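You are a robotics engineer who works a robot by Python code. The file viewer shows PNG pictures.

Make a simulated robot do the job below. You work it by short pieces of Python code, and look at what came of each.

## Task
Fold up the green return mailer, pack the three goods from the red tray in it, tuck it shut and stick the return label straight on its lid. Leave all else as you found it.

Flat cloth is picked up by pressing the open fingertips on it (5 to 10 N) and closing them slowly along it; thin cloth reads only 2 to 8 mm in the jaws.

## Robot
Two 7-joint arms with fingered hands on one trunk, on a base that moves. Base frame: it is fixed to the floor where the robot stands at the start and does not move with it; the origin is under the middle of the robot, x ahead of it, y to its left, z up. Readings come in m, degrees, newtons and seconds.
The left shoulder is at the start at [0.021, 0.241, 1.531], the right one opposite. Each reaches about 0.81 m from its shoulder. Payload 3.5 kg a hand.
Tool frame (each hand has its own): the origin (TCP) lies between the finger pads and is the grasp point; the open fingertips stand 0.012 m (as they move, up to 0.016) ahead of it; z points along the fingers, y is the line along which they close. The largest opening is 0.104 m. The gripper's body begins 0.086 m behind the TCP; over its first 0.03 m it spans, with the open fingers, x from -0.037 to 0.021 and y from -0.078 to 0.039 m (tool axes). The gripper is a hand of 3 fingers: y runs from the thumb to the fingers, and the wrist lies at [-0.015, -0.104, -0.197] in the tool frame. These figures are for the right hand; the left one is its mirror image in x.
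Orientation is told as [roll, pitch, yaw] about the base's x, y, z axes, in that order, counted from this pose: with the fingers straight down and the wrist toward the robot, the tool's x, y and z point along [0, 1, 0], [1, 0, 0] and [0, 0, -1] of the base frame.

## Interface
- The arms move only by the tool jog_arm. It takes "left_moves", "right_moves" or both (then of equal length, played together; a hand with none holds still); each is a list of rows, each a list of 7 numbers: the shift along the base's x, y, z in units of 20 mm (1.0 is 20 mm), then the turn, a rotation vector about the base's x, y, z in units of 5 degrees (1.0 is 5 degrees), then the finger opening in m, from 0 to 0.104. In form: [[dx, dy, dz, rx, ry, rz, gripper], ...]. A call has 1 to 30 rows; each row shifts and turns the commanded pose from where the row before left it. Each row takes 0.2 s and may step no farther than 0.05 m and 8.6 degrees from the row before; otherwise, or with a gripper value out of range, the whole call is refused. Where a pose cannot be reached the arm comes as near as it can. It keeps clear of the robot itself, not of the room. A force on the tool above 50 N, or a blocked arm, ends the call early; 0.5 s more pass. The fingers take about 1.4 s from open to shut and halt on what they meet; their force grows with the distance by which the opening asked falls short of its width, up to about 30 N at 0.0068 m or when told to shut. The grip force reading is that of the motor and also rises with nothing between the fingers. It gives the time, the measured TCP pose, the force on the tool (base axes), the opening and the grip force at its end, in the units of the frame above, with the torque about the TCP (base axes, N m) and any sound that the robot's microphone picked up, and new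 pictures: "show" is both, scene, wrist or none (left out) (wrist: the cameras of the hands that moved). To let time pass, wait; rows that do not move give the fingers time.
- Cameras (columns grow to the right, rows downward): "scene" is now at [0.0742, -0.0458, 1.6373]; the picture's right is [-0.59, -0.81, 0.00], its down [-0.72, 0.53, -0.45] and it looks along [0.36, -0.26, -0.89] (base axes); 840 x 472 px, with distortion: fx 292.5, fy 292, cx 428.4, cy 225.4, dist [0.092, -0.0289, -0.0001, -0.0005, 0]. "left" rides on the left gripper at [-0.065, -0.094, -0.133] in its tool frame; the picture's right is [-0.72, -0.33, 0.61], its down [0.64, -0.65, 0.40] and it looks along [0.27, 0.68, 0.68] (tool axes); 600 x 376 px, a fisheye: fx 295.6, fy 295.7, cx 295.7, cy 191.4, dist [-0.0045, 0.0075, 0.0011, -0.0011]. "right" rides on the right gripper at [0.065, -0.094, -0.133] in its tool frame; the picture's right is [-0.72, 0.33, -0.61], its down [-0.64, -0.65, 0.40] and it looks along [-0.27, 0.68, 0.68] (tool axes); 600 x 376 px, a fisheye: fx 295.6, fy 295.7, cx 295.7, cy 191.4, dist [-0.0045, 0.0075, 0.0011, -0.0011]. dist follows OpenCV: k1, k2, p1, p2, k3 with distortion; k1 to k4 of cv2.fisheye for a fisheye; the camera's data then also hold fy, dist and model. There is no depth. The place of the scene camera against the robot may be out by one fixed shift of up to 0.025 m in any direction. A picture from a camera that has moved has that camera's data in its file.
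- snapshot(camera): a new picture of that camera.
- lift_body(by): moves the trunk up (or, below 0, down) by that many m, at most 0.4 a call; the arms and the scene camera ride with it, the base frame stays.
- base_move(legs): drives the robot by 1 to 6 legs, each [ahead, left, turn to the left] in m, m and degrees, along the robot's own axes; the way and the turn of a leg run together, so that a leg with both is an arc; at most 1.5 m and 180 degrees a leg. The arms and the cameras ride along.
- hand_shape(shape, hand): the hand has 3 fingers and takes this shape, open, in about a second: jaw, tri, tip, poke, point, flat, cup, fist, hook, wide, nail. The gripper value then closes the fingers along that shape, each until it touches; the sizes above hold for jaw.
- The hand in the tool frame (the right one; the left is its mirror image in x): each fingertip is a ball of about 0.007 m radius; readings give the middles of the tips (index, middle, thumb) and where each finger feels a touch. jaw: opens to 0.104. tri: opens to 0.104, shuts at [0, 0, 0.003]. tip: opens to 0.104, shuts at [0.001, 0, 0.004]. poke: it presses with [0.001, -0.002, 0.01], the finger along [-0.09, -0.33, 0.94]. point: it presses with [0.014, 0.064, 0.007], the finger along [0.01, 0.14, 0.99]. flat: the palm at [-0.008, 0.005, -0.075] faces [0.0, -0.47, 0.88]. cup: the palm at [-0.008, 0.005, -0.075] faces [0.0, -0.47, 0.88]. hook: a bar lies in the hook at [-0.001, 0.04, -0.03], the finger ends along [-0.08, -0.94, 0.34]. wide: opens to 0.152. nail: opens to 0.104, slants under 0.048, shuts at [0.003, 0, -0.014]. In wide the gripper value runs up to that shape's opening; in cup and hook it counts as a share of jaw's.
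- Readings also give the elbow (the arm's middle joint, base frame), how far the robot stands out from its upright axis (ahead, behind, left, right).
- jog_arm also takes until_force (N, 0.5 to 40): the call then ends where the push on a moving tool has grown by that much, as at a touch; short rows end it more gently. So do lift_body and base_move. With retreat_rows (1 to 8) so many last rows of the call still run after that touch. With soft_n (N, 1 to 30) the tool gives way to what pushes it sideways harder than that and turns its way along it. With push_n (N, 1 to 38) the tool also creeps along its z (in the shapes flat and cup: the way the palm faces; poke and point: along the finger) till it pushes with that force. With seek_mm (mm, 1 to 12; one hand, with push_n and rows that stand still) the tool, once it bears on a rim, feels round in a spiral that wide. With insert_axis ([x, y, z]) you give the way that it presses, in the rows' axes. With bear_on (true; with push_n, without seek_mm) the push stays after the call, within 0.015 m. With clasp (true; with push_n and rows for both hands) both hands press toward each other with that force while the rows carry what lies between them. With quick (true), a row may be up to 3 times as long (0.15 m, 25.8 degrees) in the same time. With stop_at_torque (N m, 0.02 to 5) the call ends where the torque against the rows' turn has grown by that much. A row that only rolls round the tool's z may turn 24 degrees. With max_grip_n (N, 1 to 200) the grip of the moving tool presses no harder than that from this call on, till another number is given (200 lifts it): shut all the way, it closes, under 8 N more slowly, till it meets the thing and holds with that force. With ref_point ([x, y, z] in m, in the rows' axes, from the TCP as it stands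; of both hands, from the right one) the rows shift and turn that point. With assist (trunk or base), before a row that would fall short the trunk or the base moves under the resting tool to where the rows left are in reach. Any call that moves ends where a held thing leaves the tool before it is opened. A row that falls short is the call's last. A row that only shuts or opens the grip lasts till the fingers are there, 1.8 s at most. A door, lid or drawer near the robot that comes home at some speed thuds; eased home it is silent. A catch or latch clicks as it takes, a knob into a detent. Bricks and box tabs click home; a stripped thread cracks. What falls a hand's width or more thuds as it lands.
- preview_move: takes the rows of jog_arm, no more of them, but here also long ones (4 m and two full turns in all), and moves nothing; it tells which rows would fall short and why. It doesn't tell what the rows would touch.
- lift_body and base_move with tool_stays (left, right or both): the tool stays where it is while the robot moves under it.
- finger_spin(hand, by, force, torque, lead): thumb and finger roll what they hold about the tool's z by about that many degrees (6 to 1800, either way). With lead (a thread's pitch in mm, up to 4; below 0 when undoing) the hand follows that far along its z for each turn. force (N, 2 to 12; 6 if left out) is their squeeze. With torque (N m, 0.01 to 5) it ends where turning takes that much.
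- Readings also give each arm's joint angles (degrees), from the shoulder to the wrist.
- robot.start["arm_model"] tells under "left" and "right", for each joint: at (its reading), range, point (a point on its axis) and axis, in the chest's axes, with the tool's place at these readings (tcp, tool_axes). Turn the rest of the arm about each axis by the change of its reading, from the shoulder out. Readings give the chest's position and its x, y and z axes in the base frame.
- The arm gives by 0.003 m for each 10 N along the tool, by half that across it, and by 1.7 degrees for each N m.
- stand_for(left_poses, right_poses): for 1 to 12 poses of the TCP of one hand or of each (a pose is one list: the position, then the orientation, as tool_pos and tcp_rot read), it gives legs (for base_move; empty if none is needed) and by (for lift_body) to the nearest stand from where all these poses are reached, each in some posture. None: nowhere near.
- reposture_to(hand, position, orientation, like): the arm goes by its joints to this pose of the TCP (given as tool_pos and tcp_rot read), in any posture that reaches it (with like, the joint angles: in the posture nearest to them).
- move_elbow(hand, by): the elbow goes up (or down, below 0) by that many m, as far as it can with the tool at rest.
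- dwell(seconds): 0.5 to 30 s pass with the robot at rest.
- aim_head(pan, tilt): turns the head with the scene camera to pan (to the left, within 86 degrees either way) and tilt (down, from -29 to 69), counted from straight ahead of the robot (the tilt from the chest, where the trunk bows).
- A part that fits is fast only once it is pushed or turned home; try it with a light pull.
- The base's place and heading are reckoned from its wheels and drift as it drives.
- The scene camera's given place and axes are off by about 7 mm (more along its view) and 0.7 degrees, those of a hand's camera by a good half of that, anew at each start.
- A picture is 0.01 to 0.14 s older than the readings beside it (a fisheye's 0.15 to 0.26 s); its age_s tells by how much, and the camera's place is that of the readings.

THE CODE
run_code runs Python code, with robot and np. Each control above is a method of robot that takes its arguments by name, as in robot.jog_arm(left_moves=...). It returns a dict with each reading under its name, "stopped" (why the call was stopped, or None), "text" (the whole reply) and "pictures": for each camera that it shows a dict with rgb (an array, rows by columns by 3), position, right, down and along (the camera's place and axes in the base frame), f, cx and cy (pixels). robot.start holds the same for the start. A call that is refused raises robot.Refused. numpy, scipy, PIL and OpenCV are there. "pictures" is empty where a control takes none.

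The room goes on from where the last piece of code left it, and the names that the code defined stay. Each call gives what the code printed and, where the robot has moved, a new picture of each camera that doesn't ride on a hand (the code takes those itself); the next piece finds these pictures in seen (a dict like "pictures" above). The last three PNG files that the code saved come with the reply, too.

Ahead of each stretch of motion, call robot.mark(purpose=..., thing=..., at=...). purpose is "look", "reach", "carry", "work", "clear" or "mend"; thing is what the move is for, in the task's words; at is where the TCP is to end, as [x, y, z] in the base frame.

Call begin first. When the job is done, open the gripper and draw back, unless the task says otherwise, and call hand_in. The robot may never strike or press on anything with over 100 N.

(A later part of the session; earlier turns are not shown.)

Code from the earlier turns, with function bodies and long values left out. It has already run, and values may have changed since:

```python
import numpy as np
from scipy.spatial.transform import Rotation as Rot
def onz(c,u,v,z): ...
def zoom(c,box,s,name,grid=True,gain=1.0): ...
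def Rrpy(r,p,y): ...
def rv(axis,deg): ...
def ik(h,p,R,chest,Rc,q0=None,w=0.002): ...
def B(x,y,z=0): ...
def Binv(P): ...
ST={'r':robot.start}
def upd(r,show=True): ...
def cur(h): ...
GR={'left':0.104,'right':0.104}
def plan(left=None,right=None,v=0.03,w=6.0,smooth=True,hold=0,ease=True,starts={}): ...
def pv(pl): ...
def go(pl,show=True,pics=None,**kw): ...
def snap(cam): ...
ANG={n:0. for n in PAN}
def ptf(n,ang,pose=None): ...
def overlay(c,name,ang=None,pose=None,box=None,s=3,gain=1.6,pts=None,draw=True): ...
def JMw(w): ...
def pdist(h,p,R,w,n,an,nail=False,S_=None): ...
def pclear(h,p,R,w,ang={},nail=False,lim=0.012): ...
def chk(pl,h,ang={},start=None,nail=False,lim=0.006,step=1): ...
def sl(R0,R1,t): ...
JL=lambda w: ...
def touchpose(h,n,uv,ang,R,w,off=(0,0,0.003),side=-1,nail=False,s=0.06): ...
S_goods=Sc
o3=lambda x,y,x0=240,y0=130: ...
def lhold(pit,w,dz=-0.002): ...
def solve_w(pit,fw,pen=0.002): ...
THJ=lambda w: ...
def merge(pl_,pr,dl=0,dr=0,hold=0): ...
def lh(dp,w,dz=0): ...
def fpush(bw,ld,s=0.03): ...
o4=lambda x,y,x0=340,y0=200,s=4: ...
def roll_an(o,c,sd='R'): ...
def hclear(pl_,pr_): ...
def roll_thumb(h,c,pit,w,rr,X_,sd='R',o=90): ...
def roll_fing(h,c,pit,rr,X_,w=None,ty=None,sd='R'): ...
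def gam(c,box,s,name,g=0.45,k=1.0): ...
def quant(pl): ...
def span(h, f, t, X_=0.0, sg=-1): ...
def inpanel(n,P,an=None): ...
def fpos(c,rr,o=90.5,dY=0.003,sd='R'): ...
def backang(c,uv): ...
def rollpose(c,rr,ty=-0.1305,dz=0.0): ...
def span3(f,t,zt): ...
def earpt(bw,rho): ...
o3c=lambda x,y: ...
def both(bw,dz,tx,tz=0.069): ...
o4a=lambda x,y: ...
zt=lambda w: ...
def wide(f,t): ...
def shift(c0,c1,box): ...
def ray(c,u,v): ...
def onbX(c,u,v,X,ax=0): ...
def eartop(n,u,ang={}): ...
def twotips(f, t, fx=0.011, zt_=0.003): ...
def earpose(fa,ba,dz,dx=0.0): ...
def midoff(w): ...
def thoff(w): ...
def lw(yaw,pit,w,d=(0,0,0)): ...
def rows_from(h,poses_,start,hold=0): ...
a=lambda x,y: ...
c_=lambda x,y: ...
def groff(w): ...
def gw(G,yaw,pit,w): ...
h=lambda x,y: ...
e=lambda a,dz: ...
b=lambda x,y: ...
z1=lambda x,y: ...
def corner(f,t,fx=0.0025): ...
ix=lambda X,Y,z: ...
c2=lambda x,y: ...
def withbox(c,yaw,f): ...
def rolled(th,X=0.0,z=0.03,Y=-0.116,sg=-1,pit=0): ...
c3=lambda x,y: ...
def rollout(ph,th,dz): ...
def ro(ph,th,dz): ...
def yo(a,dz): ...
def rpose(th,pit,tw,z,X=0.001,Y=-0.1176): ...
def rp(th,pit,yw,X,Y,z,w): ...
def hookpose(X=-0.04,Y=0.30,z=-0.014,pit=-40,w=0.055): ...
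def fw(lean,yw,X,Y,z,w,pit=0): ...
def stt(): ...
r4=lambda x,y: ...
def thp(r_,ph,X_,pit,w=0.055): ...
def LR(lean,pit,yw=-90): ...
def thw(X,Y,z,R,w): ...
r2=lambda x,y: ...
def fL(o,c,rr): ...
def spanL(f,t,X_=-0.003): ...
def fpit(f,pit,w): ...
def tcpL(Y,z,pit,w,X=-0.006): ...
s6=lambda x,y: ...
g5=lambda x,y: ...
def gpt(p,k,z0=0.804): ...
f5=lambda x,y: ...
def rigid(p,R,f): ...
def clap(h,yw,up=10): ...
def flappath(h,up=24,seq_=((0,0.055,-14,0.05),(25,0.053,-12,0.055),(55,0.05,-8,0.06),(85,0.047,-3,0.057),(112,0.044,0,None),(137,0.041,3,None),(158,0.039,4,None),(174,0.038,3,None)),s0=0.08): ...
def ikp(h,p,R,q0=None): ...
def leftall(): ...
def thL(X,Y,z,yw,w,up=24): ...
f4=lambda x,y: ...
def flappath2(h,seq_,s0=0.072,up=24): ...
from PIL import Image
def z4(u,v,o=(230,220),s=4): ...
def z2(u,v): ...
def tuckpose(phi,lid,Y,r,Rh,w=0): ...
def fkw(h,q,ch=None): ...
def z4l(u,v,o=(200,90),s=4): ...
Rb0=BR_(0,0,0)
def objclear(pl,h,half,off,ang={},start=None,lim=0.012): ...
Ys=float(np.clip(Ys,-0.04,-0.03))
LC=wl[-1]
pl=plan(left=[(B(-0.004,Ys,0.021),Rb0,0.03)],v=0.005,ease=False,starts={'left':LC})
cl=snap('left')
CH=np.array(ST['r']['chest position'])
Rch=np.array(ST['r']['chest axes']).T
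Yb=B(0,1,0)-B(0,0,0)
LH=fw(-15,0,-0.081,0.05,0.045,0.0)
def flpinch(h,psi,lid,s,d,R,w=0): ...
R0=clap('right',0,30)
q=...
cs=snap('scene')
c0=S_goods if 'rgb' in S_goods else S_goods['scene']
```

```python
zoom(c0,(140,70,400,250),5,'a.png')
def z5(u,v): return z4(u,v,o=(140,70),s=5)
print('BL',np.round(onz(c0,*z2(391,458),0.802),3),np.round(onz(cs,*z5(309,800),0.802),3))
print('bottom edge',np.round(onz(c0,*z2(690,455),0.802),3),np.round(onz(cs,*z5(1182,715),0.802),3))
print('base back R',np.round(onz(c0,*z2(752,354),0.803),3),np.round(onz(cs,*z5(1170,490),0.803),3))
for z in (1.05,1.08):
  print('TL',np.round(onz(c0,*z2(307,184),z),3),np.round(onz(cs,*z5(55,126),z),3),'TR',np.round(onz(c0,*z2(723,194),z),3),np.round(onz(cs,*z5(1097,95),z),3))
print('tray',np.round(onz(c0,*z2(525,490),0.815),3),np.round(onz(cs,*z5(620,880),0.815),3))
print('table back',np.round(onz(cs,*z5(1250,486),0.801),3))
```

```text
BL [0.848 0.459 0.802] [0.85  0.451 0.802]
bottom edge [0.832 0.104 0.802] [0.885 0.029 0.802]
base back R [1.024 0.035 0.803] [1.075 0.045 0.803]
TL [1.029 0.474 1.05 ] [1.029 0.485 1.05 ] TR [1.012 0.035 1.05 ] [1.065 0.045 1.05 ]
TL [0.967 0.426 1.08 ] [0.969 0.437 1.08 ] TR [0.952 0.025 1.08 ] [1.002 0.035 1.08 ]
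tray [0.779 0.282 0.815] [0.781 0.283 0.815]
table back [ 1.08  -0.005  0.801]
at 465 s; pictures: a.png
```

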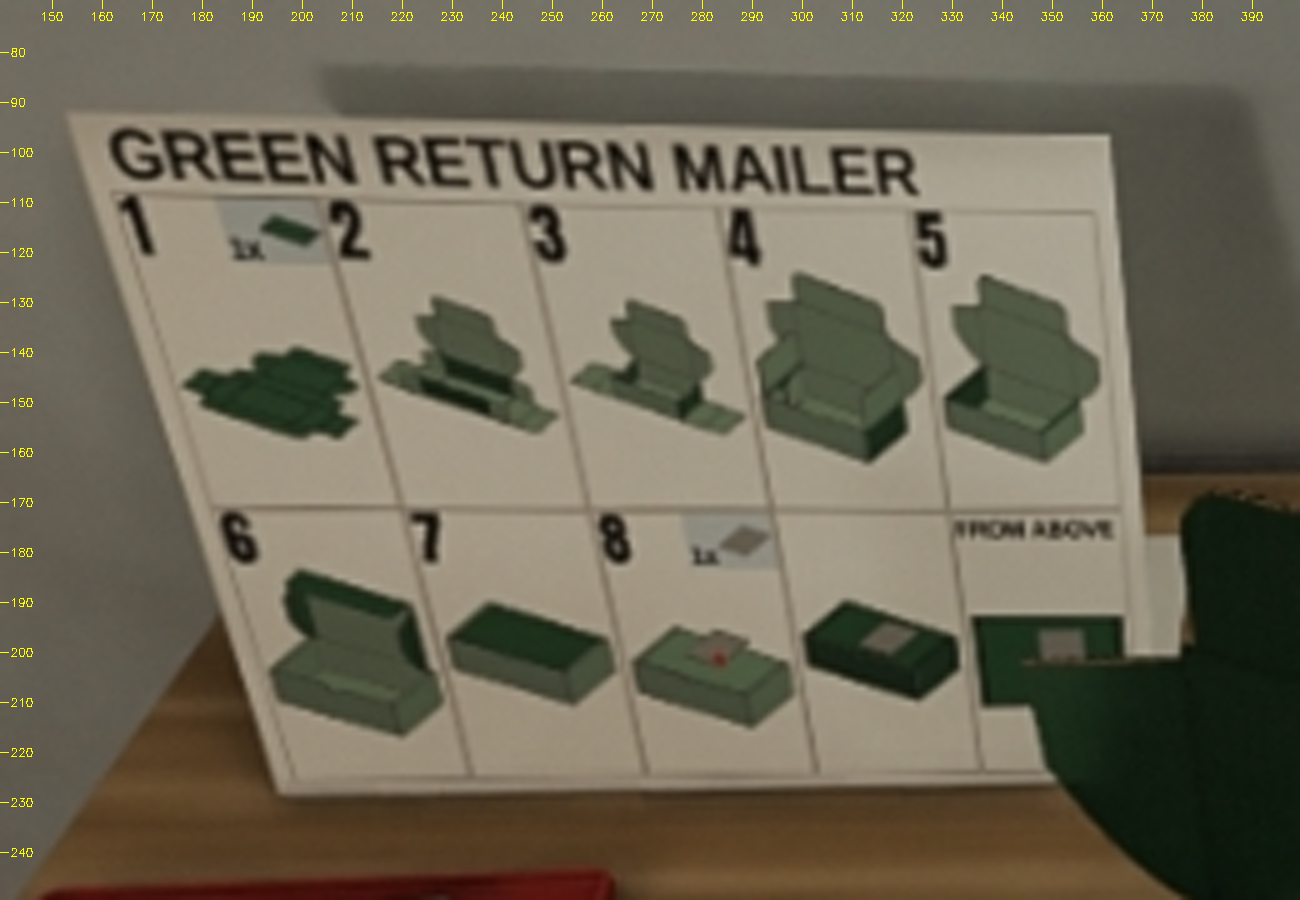

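```python
R0=clap('right',0,30)
TR=[('t%d'%phi,tuckpose(phi,6,-0.083,0.042,rv(Yb,-(rot+7))@R0)) for phi,rot in ((0,0),(60,50),(115,92))]
FRp=[('f%d/%d'%(psi,lid),flpinch('right',psi,lid,0.098,0.047,clap('right',yw,up))) for psi,lid,yw,up in ((0,6,5,20),(30,7,28,20),(60,7,50,20),(80,7,64,20),(98,7,76,20),(96,32,76,17),(93,44,76,14))]
LB=[('pick',(np.array([0.478,-0.442,0.869]),Rrpy(0,-70,0),0)),('pick20',(np.array([0.478,-0.442,0.869]),rv([0,0,1],25)@Rrpy(0,-70,0),0)),('place',(B(-0.045,0,0.11),Rrpy(0,-58,0),0)),('place25',(B(-0.045,0,0.11),rv([0,0,1],25)@Rrpy(0,-58,0),0))]
print(np.round(Rrpy(0,-70,0),2))
for d in ([-0.12,0.0,0],[-0.16,0.05,0],[-0.16,0.05,-0.06],[-0.2,0.08,-0.06]):
    print(d); ch=CH+d
    for grp,q in ((TR,ST['r']['right_joint angles']),(FRp,[0,30,-30,110,60,-30,20]),(LB,[10,20,-20,70,0,60,0])):
        for n,P in grp:
            q,e_,er,pts=ik('right',P[0],P[1],ch,Rch,q); print('   ',n,np.round(q).astype(int).tolist(),round(e_,3),'el',np.round(pts[3]-[ch[0],ch[1],0],2),'wr',np.round(P[0]+P[1]@[-0.015,-0.104,-0.197]-[ch[0],ch[1],0],2))
    q,e_,er,pts=ik('left',LH[0],LH[1],ch,Rch,[10,20,-40,90,-10,-60,50]); print('   hold',np.round(q).astype(int).tolist(),round(e_,3))
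```

```text
[[ 0.    0.34  0.94]
 [ 1.    0.    0.  ]
 [ 0.    0.94 -0.34]]
[-0.12, 0.0, 0]
    t0 [39, 34, -43, 98, 57, -32, 55] 0.0 el [ 0.19 -0.39  1.1 ] wr [ 0.41 -0.23  1.14]
    t60 [28, 34, -53, 89, 32, 26, 39] 0.0 el [ 0.15 -0.39  1.07] wr [ 0.36 -0.22  1.01]
    t115 [42, 9, -61, 25, 16, 91, 26] 0.0 el [ 0.22 -0.26  1.08] wr [ 0.42 -0.23  0.89]
    f0/6 [23, 22, -17, 79, 86, -39, 13] 0.0 el [ 0.14 -0.34  1.05] wr [ 0.42 -0.3   1.03]
    f30/7 [4, -4, 2, 101, 40, -37, 33] 0.0 el [ 0.05 -0.22  1.  ] wr [ 0.33 -0.23  1.03]
    f60/7 [-6, -21, -2, 106, -11, -22, 67] 0.0 el [ 0.   -0.13  1.02] wr [ 0.28 -0.14  1.03]
    f80/7 [-7, -21, -14, 101, -69, -31, 126] 0.0 el [-0.   -0.13  1.03] wr [ 0.27 -0.07  1.02]
    f98/7 [-1, -21, -23, 92, -86, -51, 147] 0.0 el [ 0.02 -0.12  1.03] wr [ 0.28 -0.01  1.02]
    f96/32 [-5, -16, -27, 89, -93, -53, 162] 0.0 el [ 0.   -0.15  1.02] wr [ 0.24 -0.01  0.98]
    f93/44 [-3, -9, -35, 85, -90, -59, 170] 0.002 el [ 0.01 -0.18  1.01] wr [ 0.23 -0.02  0.95]
    pick [-11, 23, -2, 66, 17, 56, 9] 0.0 el [-0.02 -0.36  1.03] wr [ 0.18 -0.41  0.84]
    pick20 [4, 35, -17, 41, 5, 77, 32] 0.0 el [ 0.05 -0.41  1.05] wr [ 0.2  -0.5   0.84]
    place [-8, -21, -26, 75, 34, 36, -56] 0.0 el [-0.01 -0.12  1.03] wr [0.21 0.02 0.93]
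    place25 [-1, 2, -36, 86, 39, 18, -40] 0.0 el [ 0.02 -0.23  1.  ] wr [ 0.24 -0.07  0.93]
   hold [10, 21, -38, 107, 5, -62, 49] 0.0
[-0.16, 0.05, 0]
    t0 [40, 32, -34, 86, 76, -36, 33] 0.0 el [ 0.2  -0.38  1.11] wr [ 0.45 -0.28  1.14]
    t60 [40, 39, -64, 78, 37, 36, 45] 0.0 el [ 0.18 -0.41  1.11] wr [ 0.4  -0.27  1.01]
    t115 [48, 9, -64, 11, 19, 96, 33] 0.011 el [ 0.24 -0.26  1.1 ] wr [ 0.46 -0.28  0.89]
    f0/6 [31, 20, -10, 62, 92, -47, 0] 0.0 el [ 0.18 -0.34  1.07] wr [ 0.46 -0.35  1.03]
    f30/7 [12, 2, 6, 91, 49, -38, 27] 0.0 el [ 0.09 -0.25  1.01] wr [ 0.37 -0.28  1.03]
    f60/7 [3, -21, 10, 101, 10, -26, 46] 0.0 el [ 0.05 -0.14  1.02] wr [ 0.32 -0.19  1.03]
    f80/7 [0, -21, -3, 99, -53, -26, 110] 0.0 el [ 0.03 -0.13  1.02] wr [ 0.31 -0.12  1.02]
    f98/7 [3, -21, -13, 91, -80, -42, 141] 0.0 el [ 0.05 -0.13  1.03] wr [ 0.32 -0.06  1.02]
    f96/32 [-2, -16, -17, 89, -89, -43, 157] 0.0 el [ 0.02 -0.15  1.02] wr [ 0.28 -0.06  0.98]
    f93/44 [-2, -12, -20, 84, -94, -45, 170] 0.0 el [ 0.02 -0.17  1.01] wr [ 0.27 -0.07  0.95]
    pick [0, 28, -5, 50, 17, 60, 16] 0.0 el [ 0.03 -0.38  1.04] wr [ 0.22 -0.46  0.84]
    pick20 [23, 33, -21, 11, 0, 88, 38] 0.008 el [ 0.13 -0.4   1.07] wr [ 0.24 -0.55  0.84]
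    place [-5, -21, -15, 78, 23, 27, -44] 0.0 el [ 0.   -0.13  1.02] wr [ 0.25 -0.03  0.93]
    place25 [3, 6, -32, 84, 29, 16, -24] 0.0 el [ 0.04 -0.26  1.  ] wr [ 0.28 -0.12  0.93]
   hold [18, 11, -40, 95, 3, -62, 48] 0.0
[-0.16, 0.05, -0.06]
    t0 [46, 34, -35, 92, 72, -41, 44] 0.0 el [ 0.21 -0.4   1.07] wr [ 0.45 -0.28  1.14]
    t60 [41, 43, -58, 90, 39, 26, 44] 0.0 el [ 0.18 -0.43  1.06] wr [ 0.4  -0.27  1.01]
    t115 [48, 19, -65, 36, 22, 85, 31] 0.0 el [ 0.23 -0.32  1.04] wr [ 0.46 -0.28  0.89]
    f0/6 [32, 26, -14, 74, 88, -46, 16] 0.0 el [ 0.18 -0.36  1.02] wr [ 0.46 -0.35  1.03]
    f30/7 [13, 5, 3, 101, 40, -44, 44] 0.0 el [ 0.1  -0.27  0.95] wr [ 0.37 -0.28  1.03]
    f60/7 [5, -21, 6, 111, 1, -37, 55] 0.0 el [ 0.05 -0.14  0.96] wr [ 0.32 -0.19  1.03]
    f80/7 [2, -21, -7, 109, -44, -36, 99] 0.0 el [ 0.04 -0.13  0.96] wr [ 0.31 -0.12  1.02]
    f98/7 [5, -21, -16, 101, -70, -49, 127] 0.0 el [ 0.05 -0.12  0.97] wr [ 0.32 -0.06  1.02]
    f96/32 [-3, -17, -19, 101, -78, -46, 141] 0.0 el [ 0.02 -0.14  0.96] wr [ 0.28 -0.06  0.98]
    f93/44 [-4, -14, -21, 98, -84, -46, 153] 0.0 el [ 0.01 -0.16  0.95] wr [ 0.27 -0.07  0.95]
    pick [-10, 31, 2, 73, 19, 45, 14] 0.0 el [-0.01 -0.39  0.99] wr [ 0.22 -0.46  0.84]
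    pick20 [6, 42, -15, 46, 6, 71, 40] 0.0 el [ 0.06 -0.44  1.02] wr [ 0.24 -0.55  0.84]
    place [-9, -21, -20, 92, 44, 19, -68] 0.0 el [-0.01 -0.12  0.97] wr [ 0.25 -0.03  0.93]
    place25 [0, 4, -27, 98, 55, 3, -54] 0.0 el [ 0.03 -0.25  0.94] wr [ 0.28 -0.12  0.93]
   hold [20, 11, -39, 105, 5, -74, 47] 0.0
[-0.2, 0.08, -0.06]
    t0 [49, 29, -29, 78, 79, -46, 29] 0.0 el [ 0.23 -0.38  1.07] wr [ 0.49 -0.31  1.14]
    t60 [27, 5, 6, 77, 105, -51, -60] 0.0 el [ 0.17 -0.27  0.98] wr [ 0.44 -0.3   1.01]
    t115 [52, 5, 15, 11, 123, -96, -133] 0.009 el [ 0.26 -0.27  1.07] wr [ 0.5  -0.31  0.89]
    f0/6 [42, 22, -11, 55, 92, -53, 4] 0.0 el [ 0.22 -0.35  1.04] wr [ 0.5  -0.38  1.03]
    f30/7 [21, 7, 6, 90, 47, -44, 37] 0.0 el [ 0.14 -0.28  0.97] wr [ 0.41 -0.31  1.03]
    f60/7 [14, -21, 15, 103, 8, -38, 46] 0.0 el [ 0.1  -0.14  0.97] wr [ 0.36 -0.22  1.03]
    f80/7 [10, -21, 1, 102, -35, -34, 91] 0.0 el [ 0.08 -0.13  0.97] wr [ 0.35 -0.15  1.02]
    f98/7 [12, -21, -8, 96, -66, -45, 123] 0.0 el [ 0.09 -0.13  0.97] wr [ 0.36 -0.09  1.02]
    f96/32 [4, -19, -10, 97, -74, -40, 136] 0.0 el [ 0.05 -0.14  0.96] wr [ 0.32 -0.09  0.98]
    f93/44 [2, -16, -12, 93, -81, -38, 149] 0.0 el [ 0.04 -0.15  0.95] wr [ 0.31 -0.1   0.95]
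    pick [0, 34, -3, 60, 18, 48, 19] 0.0 el [ 0.04 -0.41  0.99] wr [ 0.26 -0.49  0.84]
    pick20 [30, 37, -22, 12, -1, 86, 45] 0.003 el [ 0.15 -0.41  1.04] wr [ 0.28 -0.58  0.84]
    place [-2, -21, -13, 90, 39, 14, -62] 0.0 el [ 0.02 -0.13  0.96] wr [ 0.29 -0.06  0.93]
    place25 [7, 9, -27, 93, 53, 4, -43] 0.0 el [ 0.07 -0.28  0.95] wr [ 0.32 -0.15  0.93]
   hold [27, 5, -39, 93, 5, -71, 46] 0.0
at 465 s; pictures: none, as the robot has not moved
```

```python
def longrows(h,ps,d=(0,0,0),start=None):
    p,R=cur(h) if start is None else start[:2]; rows=[]
    for q,Rq,w in ps:
        q=np.array(q)-np.array(d); rows.append(list((q-p)/0.02)+list(np.degrees(Rot.from_matrix(Rq@R.T).as_rotvec())/5)+[float(w)]); p,R=q,Rq
    return rows
def padpose(h,psi,lid,s,d,R,w):
    sd='L' if h=='left' else 'R'; sg=1 if h=='left' else -1
    an={**ANG,'fl'+sd:psi,'lid':lid}; Rp,t=ptf('fl'+sd,an)
    of=JMw(w)*([-1,1,1] if h=='left' else 1); p=t+Rp@np.array([0.155+s,sg*(0.11+d),-0.0025-0.007])-R@of
    for _ in range(5):
        dd=pdist(h,p,R,w,'fl'+sd,an)[41:].min(); p=p+Rp[:,2]*dd
    return p,R,w
def seqs(ymax,upf):
    R0=clap('right',0,30)
    T_=[tuckpose(phi,6,-0.083,0.042,rv(Yb,-(rot+7))@R0) for phi,rot in ((0,0),(60,48),(115,88),(60,48))]
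    F_=[flpinch('right',psi,lid,0.098,0.047,clap('right',yw,up)) for psi,lid,yw,up in ((0,6,5,upf),(30,7,28,upf),(60,7,48,upf),(80,7,(48+ymax)/2,upf),(98,7,ymax,upf),(96,32,ymax,upf-3),(93,44,ymax,upf-6))]
    Rr=T_+[(B(0.05,-0.24,0.21),clap('right',0,24),0.04)]+F_
    RL_=clap('left',30,24)
    L_=[(B(-0.004,-0.035,0.11),Rb0,0.04)]+[LH]*6+[(B(-0.08,0.16,0.13),sl(LH[1],RL_,0.5),0.04),padpose('left',65,7,0.09,0.04,RL_,0.04),padpose('left',98,7,0.09,0.04,RL_,0.04),padpose('left',96,32,0.09,0.04,RL_,0.04),padpose('left',93,44,0.09,0.04,RL_,0.04)]
    return L_,Rr
for d in ([-0.10,0,0],[-0.14,0.04,-0.04]):
  for ymax,upf in ((76,20),(68,20)):
    L_,Rr=seqs(ymax,upf)
    r=robot.preview_move(left_moves=longrows('left',L_,d),right_moves=longrows('right',Rr,d)); print(d,ymax,upf,r['text'].split('\nleft fingertips')[0])
```

```text
[-0.1, 0, 0] 76 20 every row is in reach
[-0.1, 0, 0] 68 20 every row is in reach
[-0.14, 0.04, -0.04] 76 20 every row is in reach
[-0.14, 0.04, -0.04] 68 20 every row is in reach
at 465 s; pictures: scene
```

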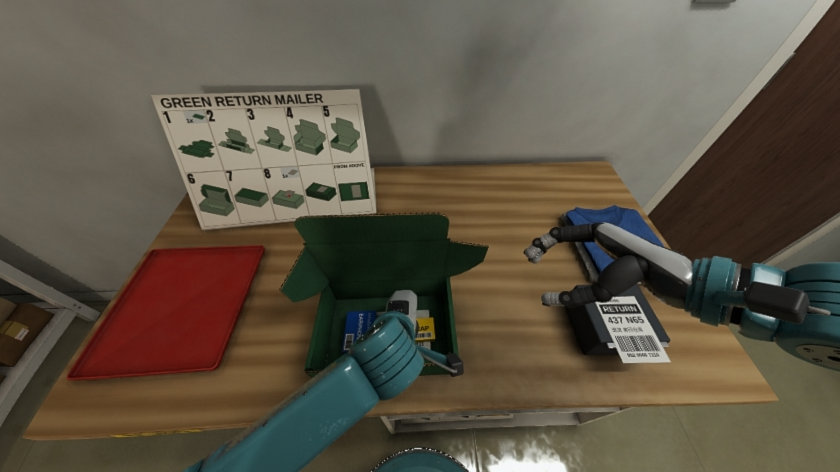

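```python
for d in ([0,0,0],[-0.05,0,0],[-0.12,0.03,0]):
  for ymax,upf in ((82,20),(74,20),(66,20)):
    L_,Rr=seqs(ymax,upf)
    r=robot.preview_move(left_moves=longrows('left',L_,d),right_moves=longrows('right',Rr,d)); print(d,ymax,upf,r['text'].split('\nleft fingertips')[0])
for d in ([-0.05,0,0],[-0.12,0.03,0],[-0.16,0.03,0]):
  for yw in (0,20):
    Rp_=rv([0,0,1],yw)@Rrpy(0,-70,0); Rq_=rv([0,0,1],yw)@Rrpy(0,-58,0)
    Rr=[(np.array([0.43,-0.35,0.95]),Rrpy(20,-50,0),0.04),(np.array([0.43,-0.442,0.88]),Rp_,0.04),(np.array([0.478,-0.442,0.869]),Rp_,0),(np.array([0.478,-0.442,0.93]),Rp_,0),(B(-0.045,0,0.14),Rq_,0),(B(-0.045,0,0.105),Rq_,0),(B(-0.09,0,0.105),Rq_,0)]
    L_=[(B(-0.004,-0.035,0.11),Rb0,0.04)]+[(B(0.03,0.1,0.15),clap('left',0,45),0.0)]*6
    r=robot.preview_move(left_moves=longrows('left',L_,d),right_moves=longrows('right',Rr,d)); print('label',d,yw,r['text'].split('\nleft fingertips')[0])
```

```text
[0, 0, 0] 82 20 right hand would fall short: row 12 (row 12: joint 7 at its end (1 is at the shoulder); short by 0.011 m and 2.0 degrees; another posture of the arm reaches the last pose; with assist the robot looks for a place from which the rows are in reach)
[0, 0, 0] 74 20 right hand would fall short: row 12 (row 12: joint 7 at its end (1 is at the shoulder); short by 0.007 m and 1.0 degrees; another posture of the arm reaches the last pose; with assist the robot looks for a place from which the rows are in reach)
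[0, 0, 0] 66 20 right hand would fall short: row 12 (row 12: joint 7 at its end (1 is at the shoulder); short by 0.004 m and 1.0 degrees; another posture of the arm reaches the last pose; with assist the robot looks for a place from which the rows are in reach)
[-0.05, 0, 0] 82 20 right hand would fall short: row 12 (row 12: joint 7 at its end (1 is at the shoulder); short by 0.009 m and 1.0 degrees; the last pose is in reach with the trunk moved by 0.1 m; with assist the robot looks for a place from which the rows are in reach)
[-0.05, 0, 0] 74 20 every row is in reach
[-0.05, 0, 0] 66 20 every row is in reach
[-0.12, 0.03, 0] 82 20 every row is in reach
[-0.12, 0.03, 0] 74 20 every row is in reach
[-0.12, 0.03, 0] 66 20 every row is in reach
label [-0.05, 0, 0] 0 every row is in reach
label [-0.05, 0, 0] 20 every row is in reach
label [-0.12, 0.03, 0] 0 every row is in reach
label [-0.12, 0.03, 0] 20 every row is in reach
label [-0.16, 0.03, 0] 0 every row is in reach
label [-0.16, 0.03, 0] 20 every row is in reach
at 465 s; pictures: scene
```

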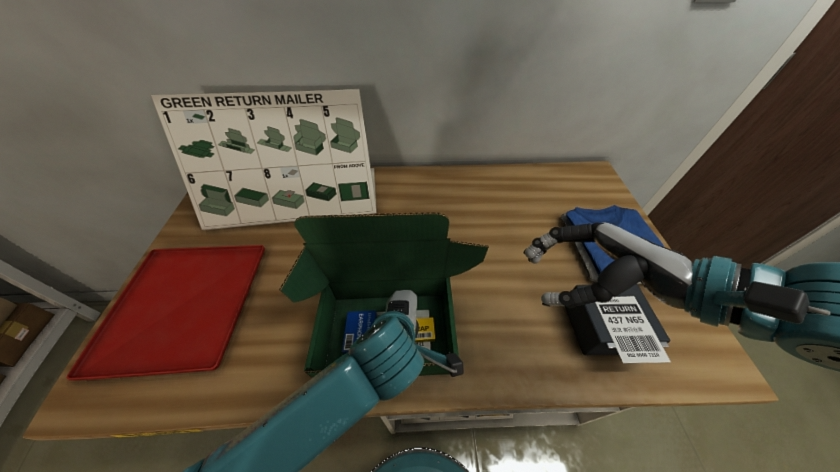

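```python
robot.mark(purpose='clear',thing='watch strap',at=B(-0.004,0.0,0.11).tolist())
go({'left_moves':[[0,0,0.02,0,0,0,0.054]]},show=False)
wl=[(B(-0.003,-0.035,0.06),Rb0,0.054),(B(-0.003,0.01,0.112),sl(Rb0,LH[1],0.7),0.04)]
pl=quant(plan(left=wl,v=[0.015,0.022])); r=pv(pl); chk(pl,'left',{},lim=0.012)
if 'every row' in r['text']:
    go(pl,show=False); print(ST['r']['stopped'])
    robot.mark(purpose='reach',thing='front wall and tuck of the green mailer',at=LH[0].tolist())
    r=robot.base_move(legs=[[-0.11,0.02,0]]); upd(r); print(r['robot x, y, heading'],r['chest position'])
    CH=np.array(ST['r']['chest position']); Rch=np.array(ST['r']['chest axes']).T
    cs=snap('scene'); cl=snap('left'); cr=snap('right')
    overlay(cs,'s.png',box=(260,150,540,360),s=4,gain=1.4)
    overlay(cl,'l.png',s=2,gain=1.5); overlay(cr,'r.png',s=2,gain=1.5)
```

```text
7 rows: every row is in reach
left fingertips at the last pose, as now bent (base frame): [[0.587, -0.01, 0.913], [0.587, 0.007, 0.909], [0.518, -0.003, 0.913]]
None
stopped: None | t 469.7
left pos [0.4454, 0.0156, 0.9162] box [-0.1118  0.0271  0.1129] rot [-10.2, 0.0, -1.2] F [1.4, -0.1, 0.0] T [0.02, -0.05, -0.01] w 0.0396 gf 0.0 q [12.5, 16.7, -45.9, 121.7, -3.5, -83.9, 52.2]
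right pos [0.4165, -0.213, 1.0621] box [-0.1375 -0.2019  0.2588] rot [54.9, -0.2, -0.1] F [-0.1, 0.3, -0.8] T [0.0, 0.03, 0.02] w 0.0475 gf 0.0 q [-17.1, 83.2, -11.7, 137.1, 44.0, -11.4, 85.3]
[0.07, -0.0318, 0.2] [0.0936, -0.0327, 1.3053]
at 470 s; pictures: scene, s.png, l.png, r.png
```

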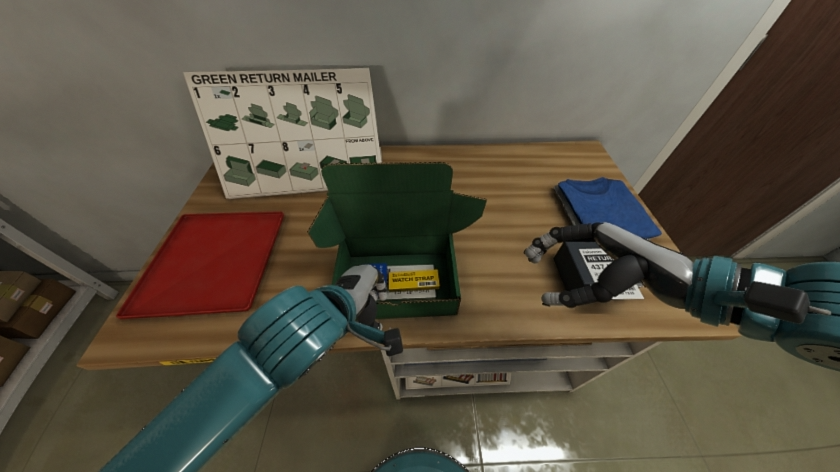

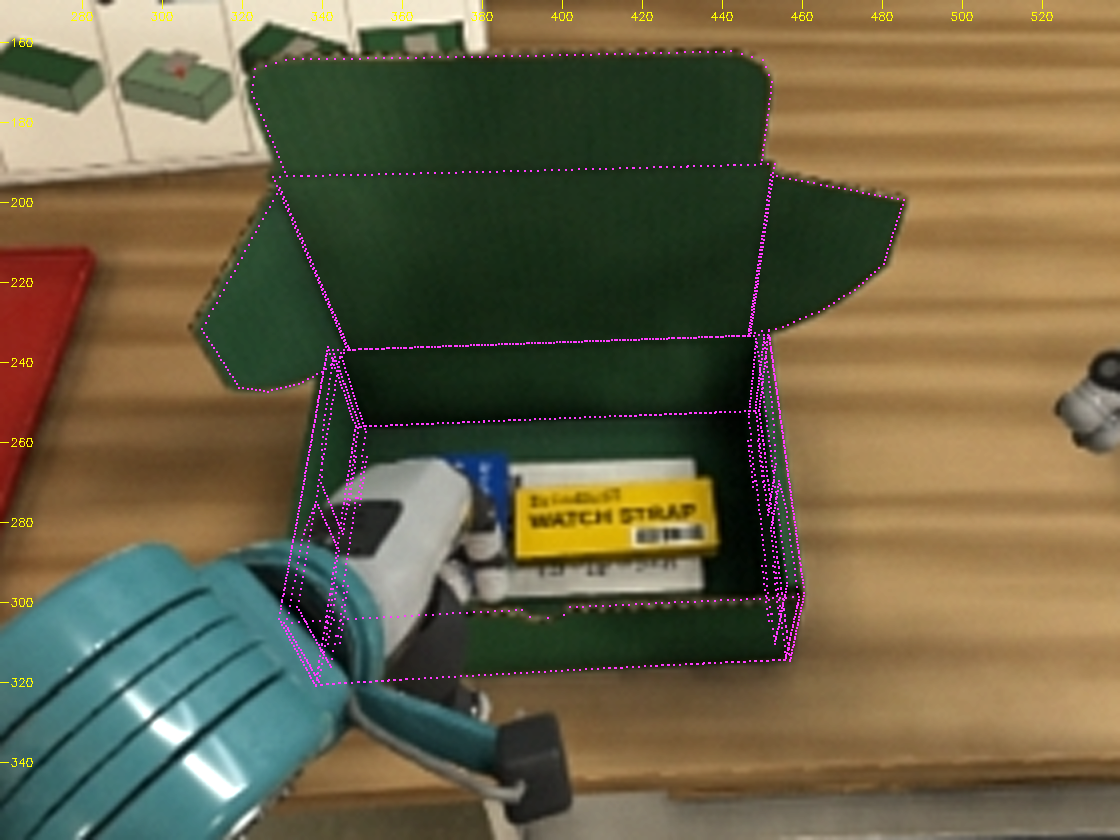

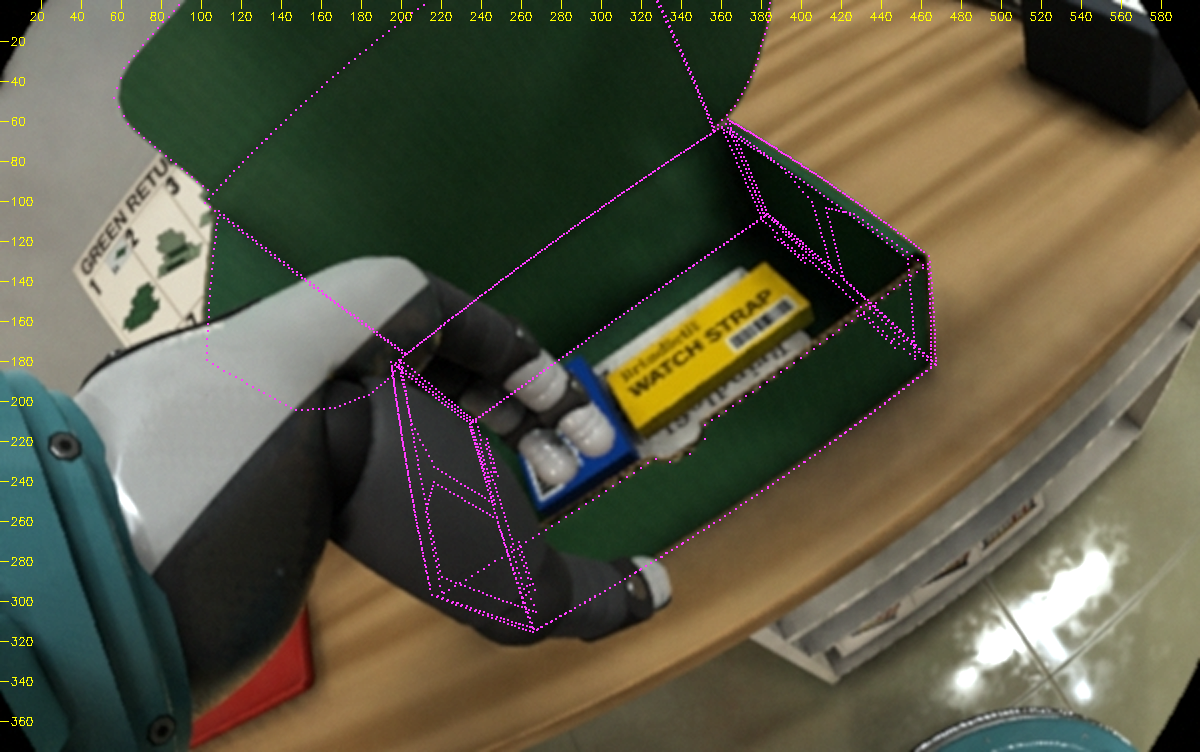

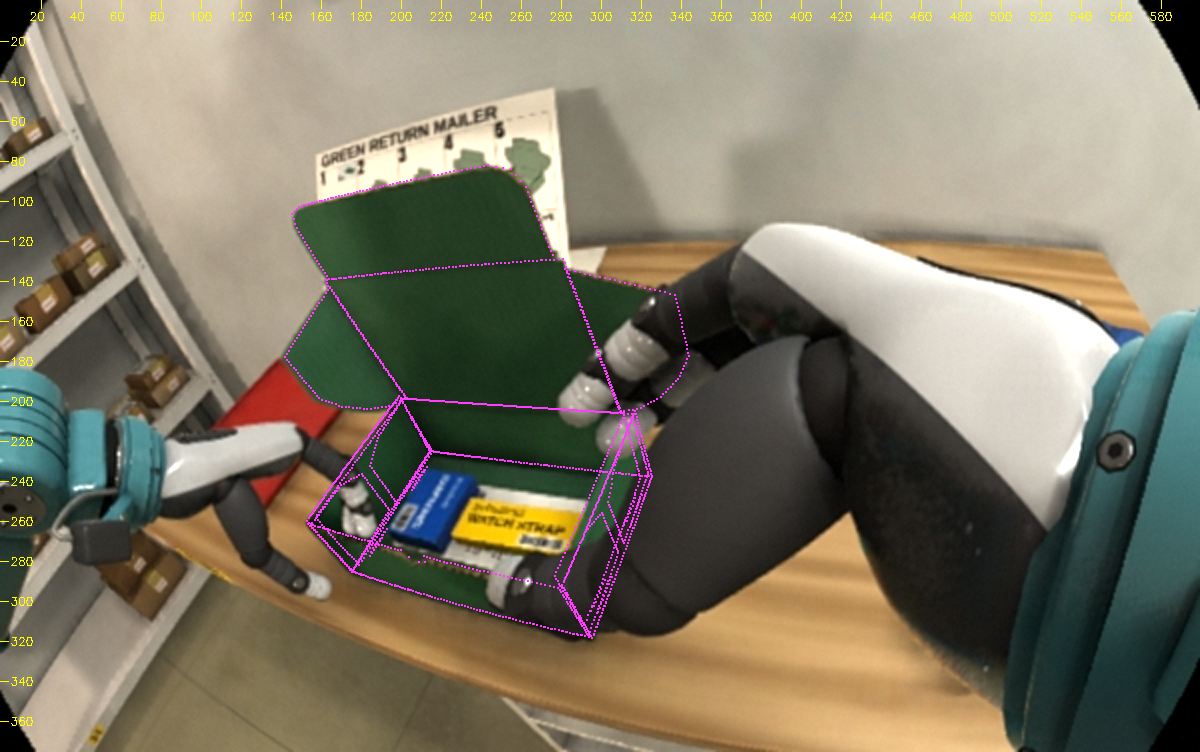

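```python
LC=(cur('left')[0],cur('left')[1],GR['left']); RC=(cur('right')[0],cur('right')[1],GR['right'])
ANG.update(lid=6,flL=60,flR=0,front=88)
LH=fw(-15,0,-0.0815,0.048,0.046,0.036)
R0t=clap('right',0,30)
def TP(phi,rot,lid=6,w=0,r=0.042,Y=-0.083): return tuckpose(phi,lid,Y,r,rv(Yb,-(rot+7))@R0t,w)
T0=TP(0,0,w=0.04)
wl=[(B(-0.085,0.056,0.098),LH[1],0.036),LH]
wr=[(B(0.02,-0.175,0.295),sl(RC[1],T0[1],0.8),0.045),(T0[0]-T0[1][:,2]*0.035,T0[1],0.04),T0]
plL=quant(plan(left=wl,v=[0.012,0.011])); plR=quant(plan(right=wr,v=[0.03,0.02,0.012]))
pl=merge(plL,plR); pv(pl); chk(pl,'left',{},lim=0.009); chk(pl,'right',{},lim=0.009); print(len(plL['left_moves']),len(plR['right_moves']))
seq=[TP(p_,r_) for p_,r_ in ((20,22),(45,45),(70,68),(92,86),(110,100))]
for (p_,r_),P in zip(((20,22),(45,45),(70,68),(92,86),(110,100)),seq): print(p_,np.round(Binv(P[0]),3),pclear('right',*P,{'tuck':p_},lim=0.015),ikp('right',P[0],P[1],[28,34,-53,89,32,26,39]))
r=robot.preview_move(left_moves=longrows('left',wl+[LH]*6),right_moves=longrows('right',wr+seq)); print(r['text'])
```

```text
13 rows: every row is in reach
left fingertips at the last pose, as now bent (base frame): [[0.502, 0.03, 0.846], [0.502, 0.046, 0.842], [0.447, 0.037, 0.846]]
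right fingertips at the last pose, as now bent (base frame): [[0.641, -0.092, 1.079], [0.643, -0.101, 1.065], [0.577, -0.095, 1.067]]
10 13
20 [ 0.04  -0.086  0.265] {'tuck': (-0.0022, 40)} ([31, 40, -47, 103, 43, -6, 53], np.float64(0.0))
45 [ 0.025 -0.086  0.253] {'tuck': (-0.0023, 40)} ([27, 39, -51, 95, 35, 20, 41], np.float64(0.0))
70 [ 0.017 -0.086  0.236] {'tuck': (-0.0023, 40)} ([28, 32, -54, 78, 23, 49, 34], np.float64(0.0))
92 [ 0.016 -0.086  0.22 ] {'tuck': (-0.0023, 40)} ([33, 23, -57, 55, 16, 73, 27], np.float64(0.0))
110 [ 0.019 -0.086  0.207] {'tuck': (-0.003, 60)} ([45, 6, -64, 13, 16, 104, 23], np.float64(0.001))
every row is in reach
left fingertips at the last pose, as now bent (base frame): [[0.502, 0.03, 0.846], [0.502, 0.046, 0.842], [0.447, 0.037, 0.846]]
right fingertips at the last pose, as now bent (base frame): [[0.562, -0.091, 1.04], [0.576, -0.1, 1.045], [0.586, -0.096, 0.98]]
at 470 s; pictures: scene
```

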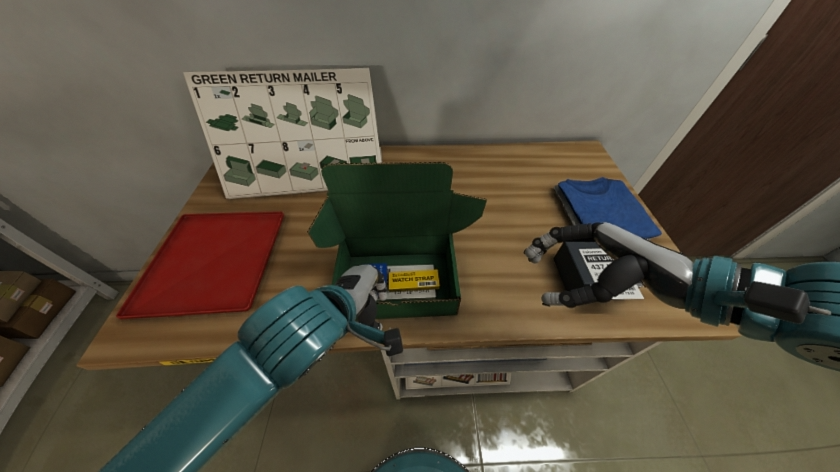

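```python
R0t=clap('right',0,38); T0=TP(0,0,w=0.04)
wr=[(B(0.02,-0.17,0.305),sl(RC[1],T0[1],0.8),0.045),(T0[0]-T0[1][:,2]*0.035,T0[1],0.04),T0]
plR=quant(plan(right=wr,v=[0.03,0.02,0.012])); pl=merge(plL,plR); r=pv(pl); chk(pl,'right',{},lim=0.009)
for p_,r_ in ((70,66),(110,94)):
    P=TP(p_,r_); print(p_,pclear('right',*P,{'tuck':p_},lim=0.015),ikp('right',P[0],P[1],[28,34,-53,89,32,26,39]))
if 'every row' in r['text']:
    robot.mark(purpose='reach',thing='tuck and front wall of the green mailer',at=T0[0].tolist())
    go(pl); LC=LH; RC=T0; stt()
    cs=snap('scene'); cl=snap('left'); cr=snap('right')
    overlay(cl,'l.png',s=2,gain=1.5); overlay(cr,'r.png',s=2,gain=1.5)
```

```text
13 rows: every row is in reach
left fingertips at the last pose, as now bent (base frame): [[0.502, 0.03, 0.846], [0.502, 0.046, 0.842], [0.447, 0.037, 0.846]]
right fingertips at the last pose, as now bent (base frame): [[0.642, -0.092, 1.079], [0.643, -0.102, 1.066], [0.577, -0.096, 1.067]]
70 {'tuck': (-0.0023, 40)} ([21, 31, -47, 87, 26, 38, 24], np.float64(0.0))
110 {'tuck': (-0.0039, 60), 'outR': (0.0122, 19)} ([33, 17, -55, 45, 16, 82, 17], np.float64(0.0))
stopped: None | t 472.5
left pos [0.4758, 0.036, 0.8495] box [-0.0816  0.0479  0.0462] rot [-15.1, -0.1, -0.7] F [0.5, -0.8, -0.9] T [0.0, -0.02, 0.04] w 0.0361 gf 0.1 q [9.9, 19.4, -41.0, 107.9, 1.9, -63.4, 51.2]
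right pos [0.6092, -0.0975, 1.0738] box [ 0.0536 -0.0837  0.2705] rot [52.0, -6.8, -0.8] F [0.1, 0.4, 0.0] T [0.02, 0.01, 0.02] w 0.0404 gf 0.0 q [39.4, 36.5, -41.9, 104.6, 49.7, -40.6, 61.1]
  > left joints allow a turn about the tool's z of: [60.0, -50.0]
  > right joints allow a turn about the tool's z of: [170.0, -20.0]
FL [ 0.5 -0.8 -0.9] FR [0.1 0.4 0. ] L [[-0.0562, 0.0411, 0.0444], [-0.0564, 0.0571, 0.0399], [-0.1073, 0.0477, 0.0431]] R [[0.0804, -0.0768, 0.2761], [0.0809, -0.0868, 0.2628], [0.0265, -0.0815, 0.2653]]
at 473 s; pictures: scene, l.png, r.png
```

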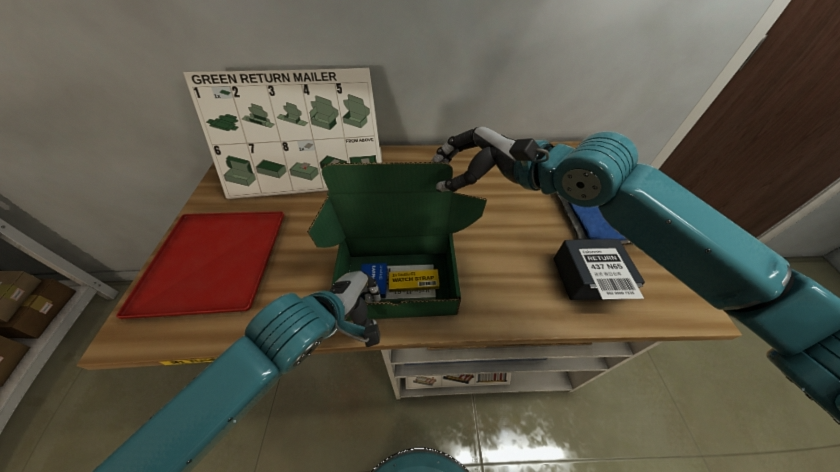

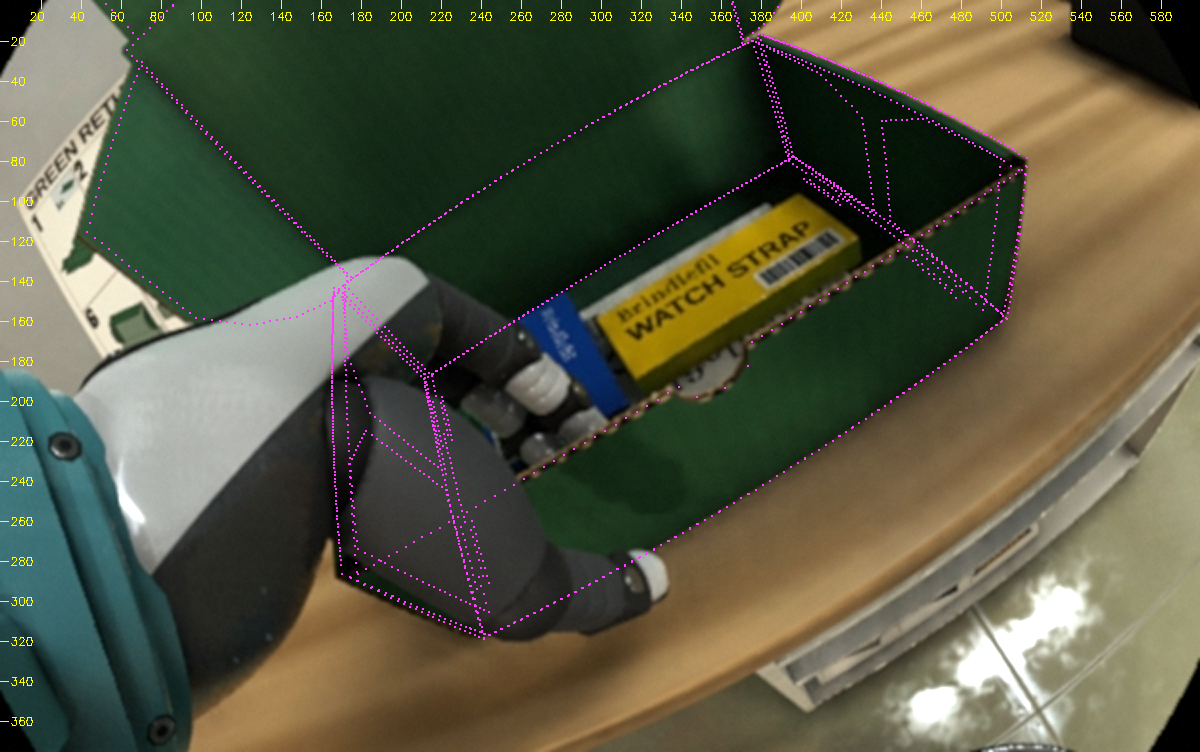

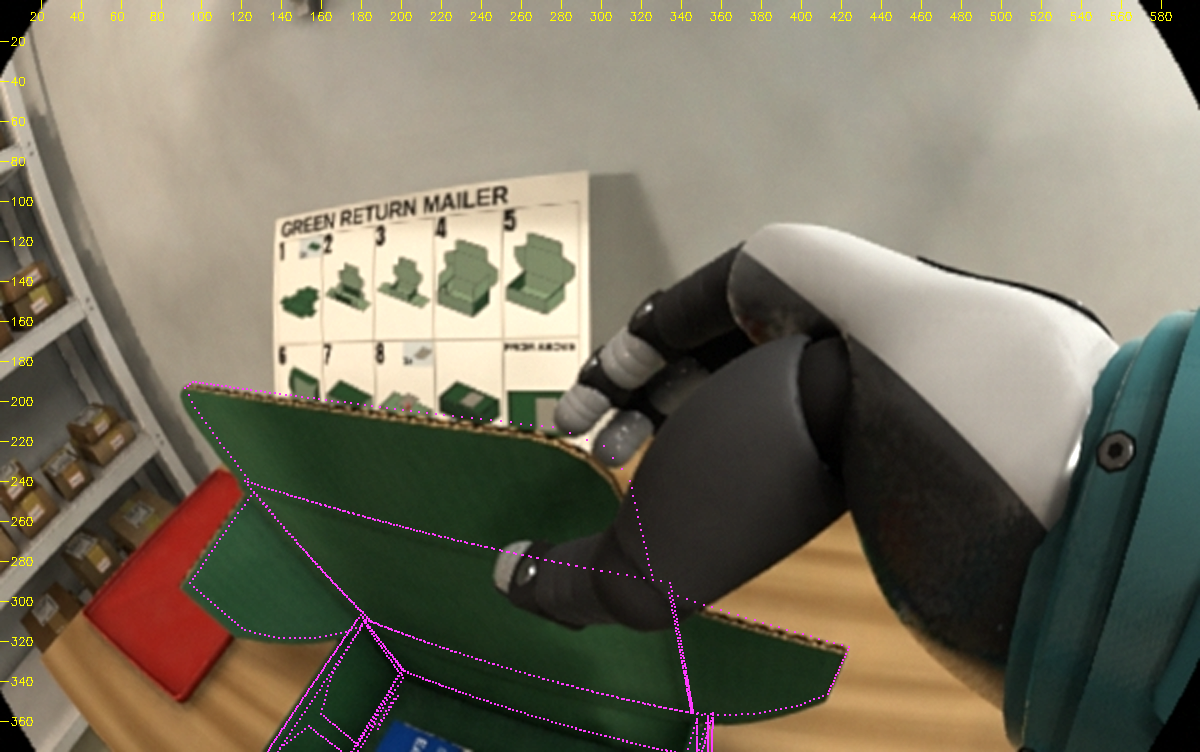

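```python
robot.mark(purpose='work',thing='tuck of the green mailer',at=TP(110,94)[0].tolist())
dn=-0.0065/0.02
pl={'left_moves':[[0,0,0,0,0,0,0.022],[0,0,0,0,0,0,0.008],[0,0,0,0,0,0,0.0],[0,0,0,0,0,0,0.0],[0,0,0,0,0,0,0.0],[0.03,0,dn/2,0,0,0,0.0],[0.03,0,dn/2,0,0,0,0.0]],
    'right_moves':[[-0.05,0,-0.03,0,0,0,0.026],[-0.05,0,-0.03,0,0,0,0.012],[0,0,0,0,0,0,0.0]]+[[0]*7]*4}
go(pl,max_grip_n=30); stt()
LC=(LC[0]+[0.0012,0,-0.0065],LC[1],0.0); RC=(RC[0]+[-0.002,0,-0.0012],RC[1],0.0)
cr=snap('right'); overlay(cr,'r.png',s=2,gain=1.5)
```

```text
stopped: None | t 475.5
left pos [0.4766, 0.0352, 0.8477] box [-0.0808  0.0471  0.0444] rot [-15.4, -0.5, -1.0] F [-2.0, -0.5, 11.1] T [-0.03, -0.04, -0.06] w 0.0001 gf 29.9 q [9.8, 19.4, -40.9, 107.3, 1.8, -62.2, 51.2]
right pos [0.6056, -0.0975, 1.0719] box [ 0.05   -0.0838  0.2686] rot [51.9, -6.9, -0.8] F [0.2, 1.5, 0.4] T [0.0, -0.06, -0.05] w 0.0 gf 29.8 q [38.8, 36.6, -41.8, 105.0, 49.1, -40.5, 61.3]
  > left_touch: [[-0.0067, 0.0008, 0.0027], [0.0119, 0.0017, 0.0035], [-0.0005, -0.0015, 0.0022]]
  > right_touch: [[0.0055, -0.0011, 0.0042], [-0.0127, -0.0004, 0.0027], [0.0006, -0.0043, 0.0019]]
  > left joints allow a turn about the tool's z of: [60.0, -50.0]
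  > right joints allow a turn about the tool's z of: [170.0, -20.0]
FL [-2.  -0.5 11.1] FR [0.2 1.5 0.4] L [[-0.0766, 0.0392, 0.0431], [-0.0757, 0.0575, 0.0376], [-0.0884, 0.0462, 0.043]] R [[0.0524, -0.0767, 0.271], [0.0558, -0.0888, 0.2566], [0.0413, -0.0815, 0.2663]]
at 475 s; pictures: scene, r.png
```

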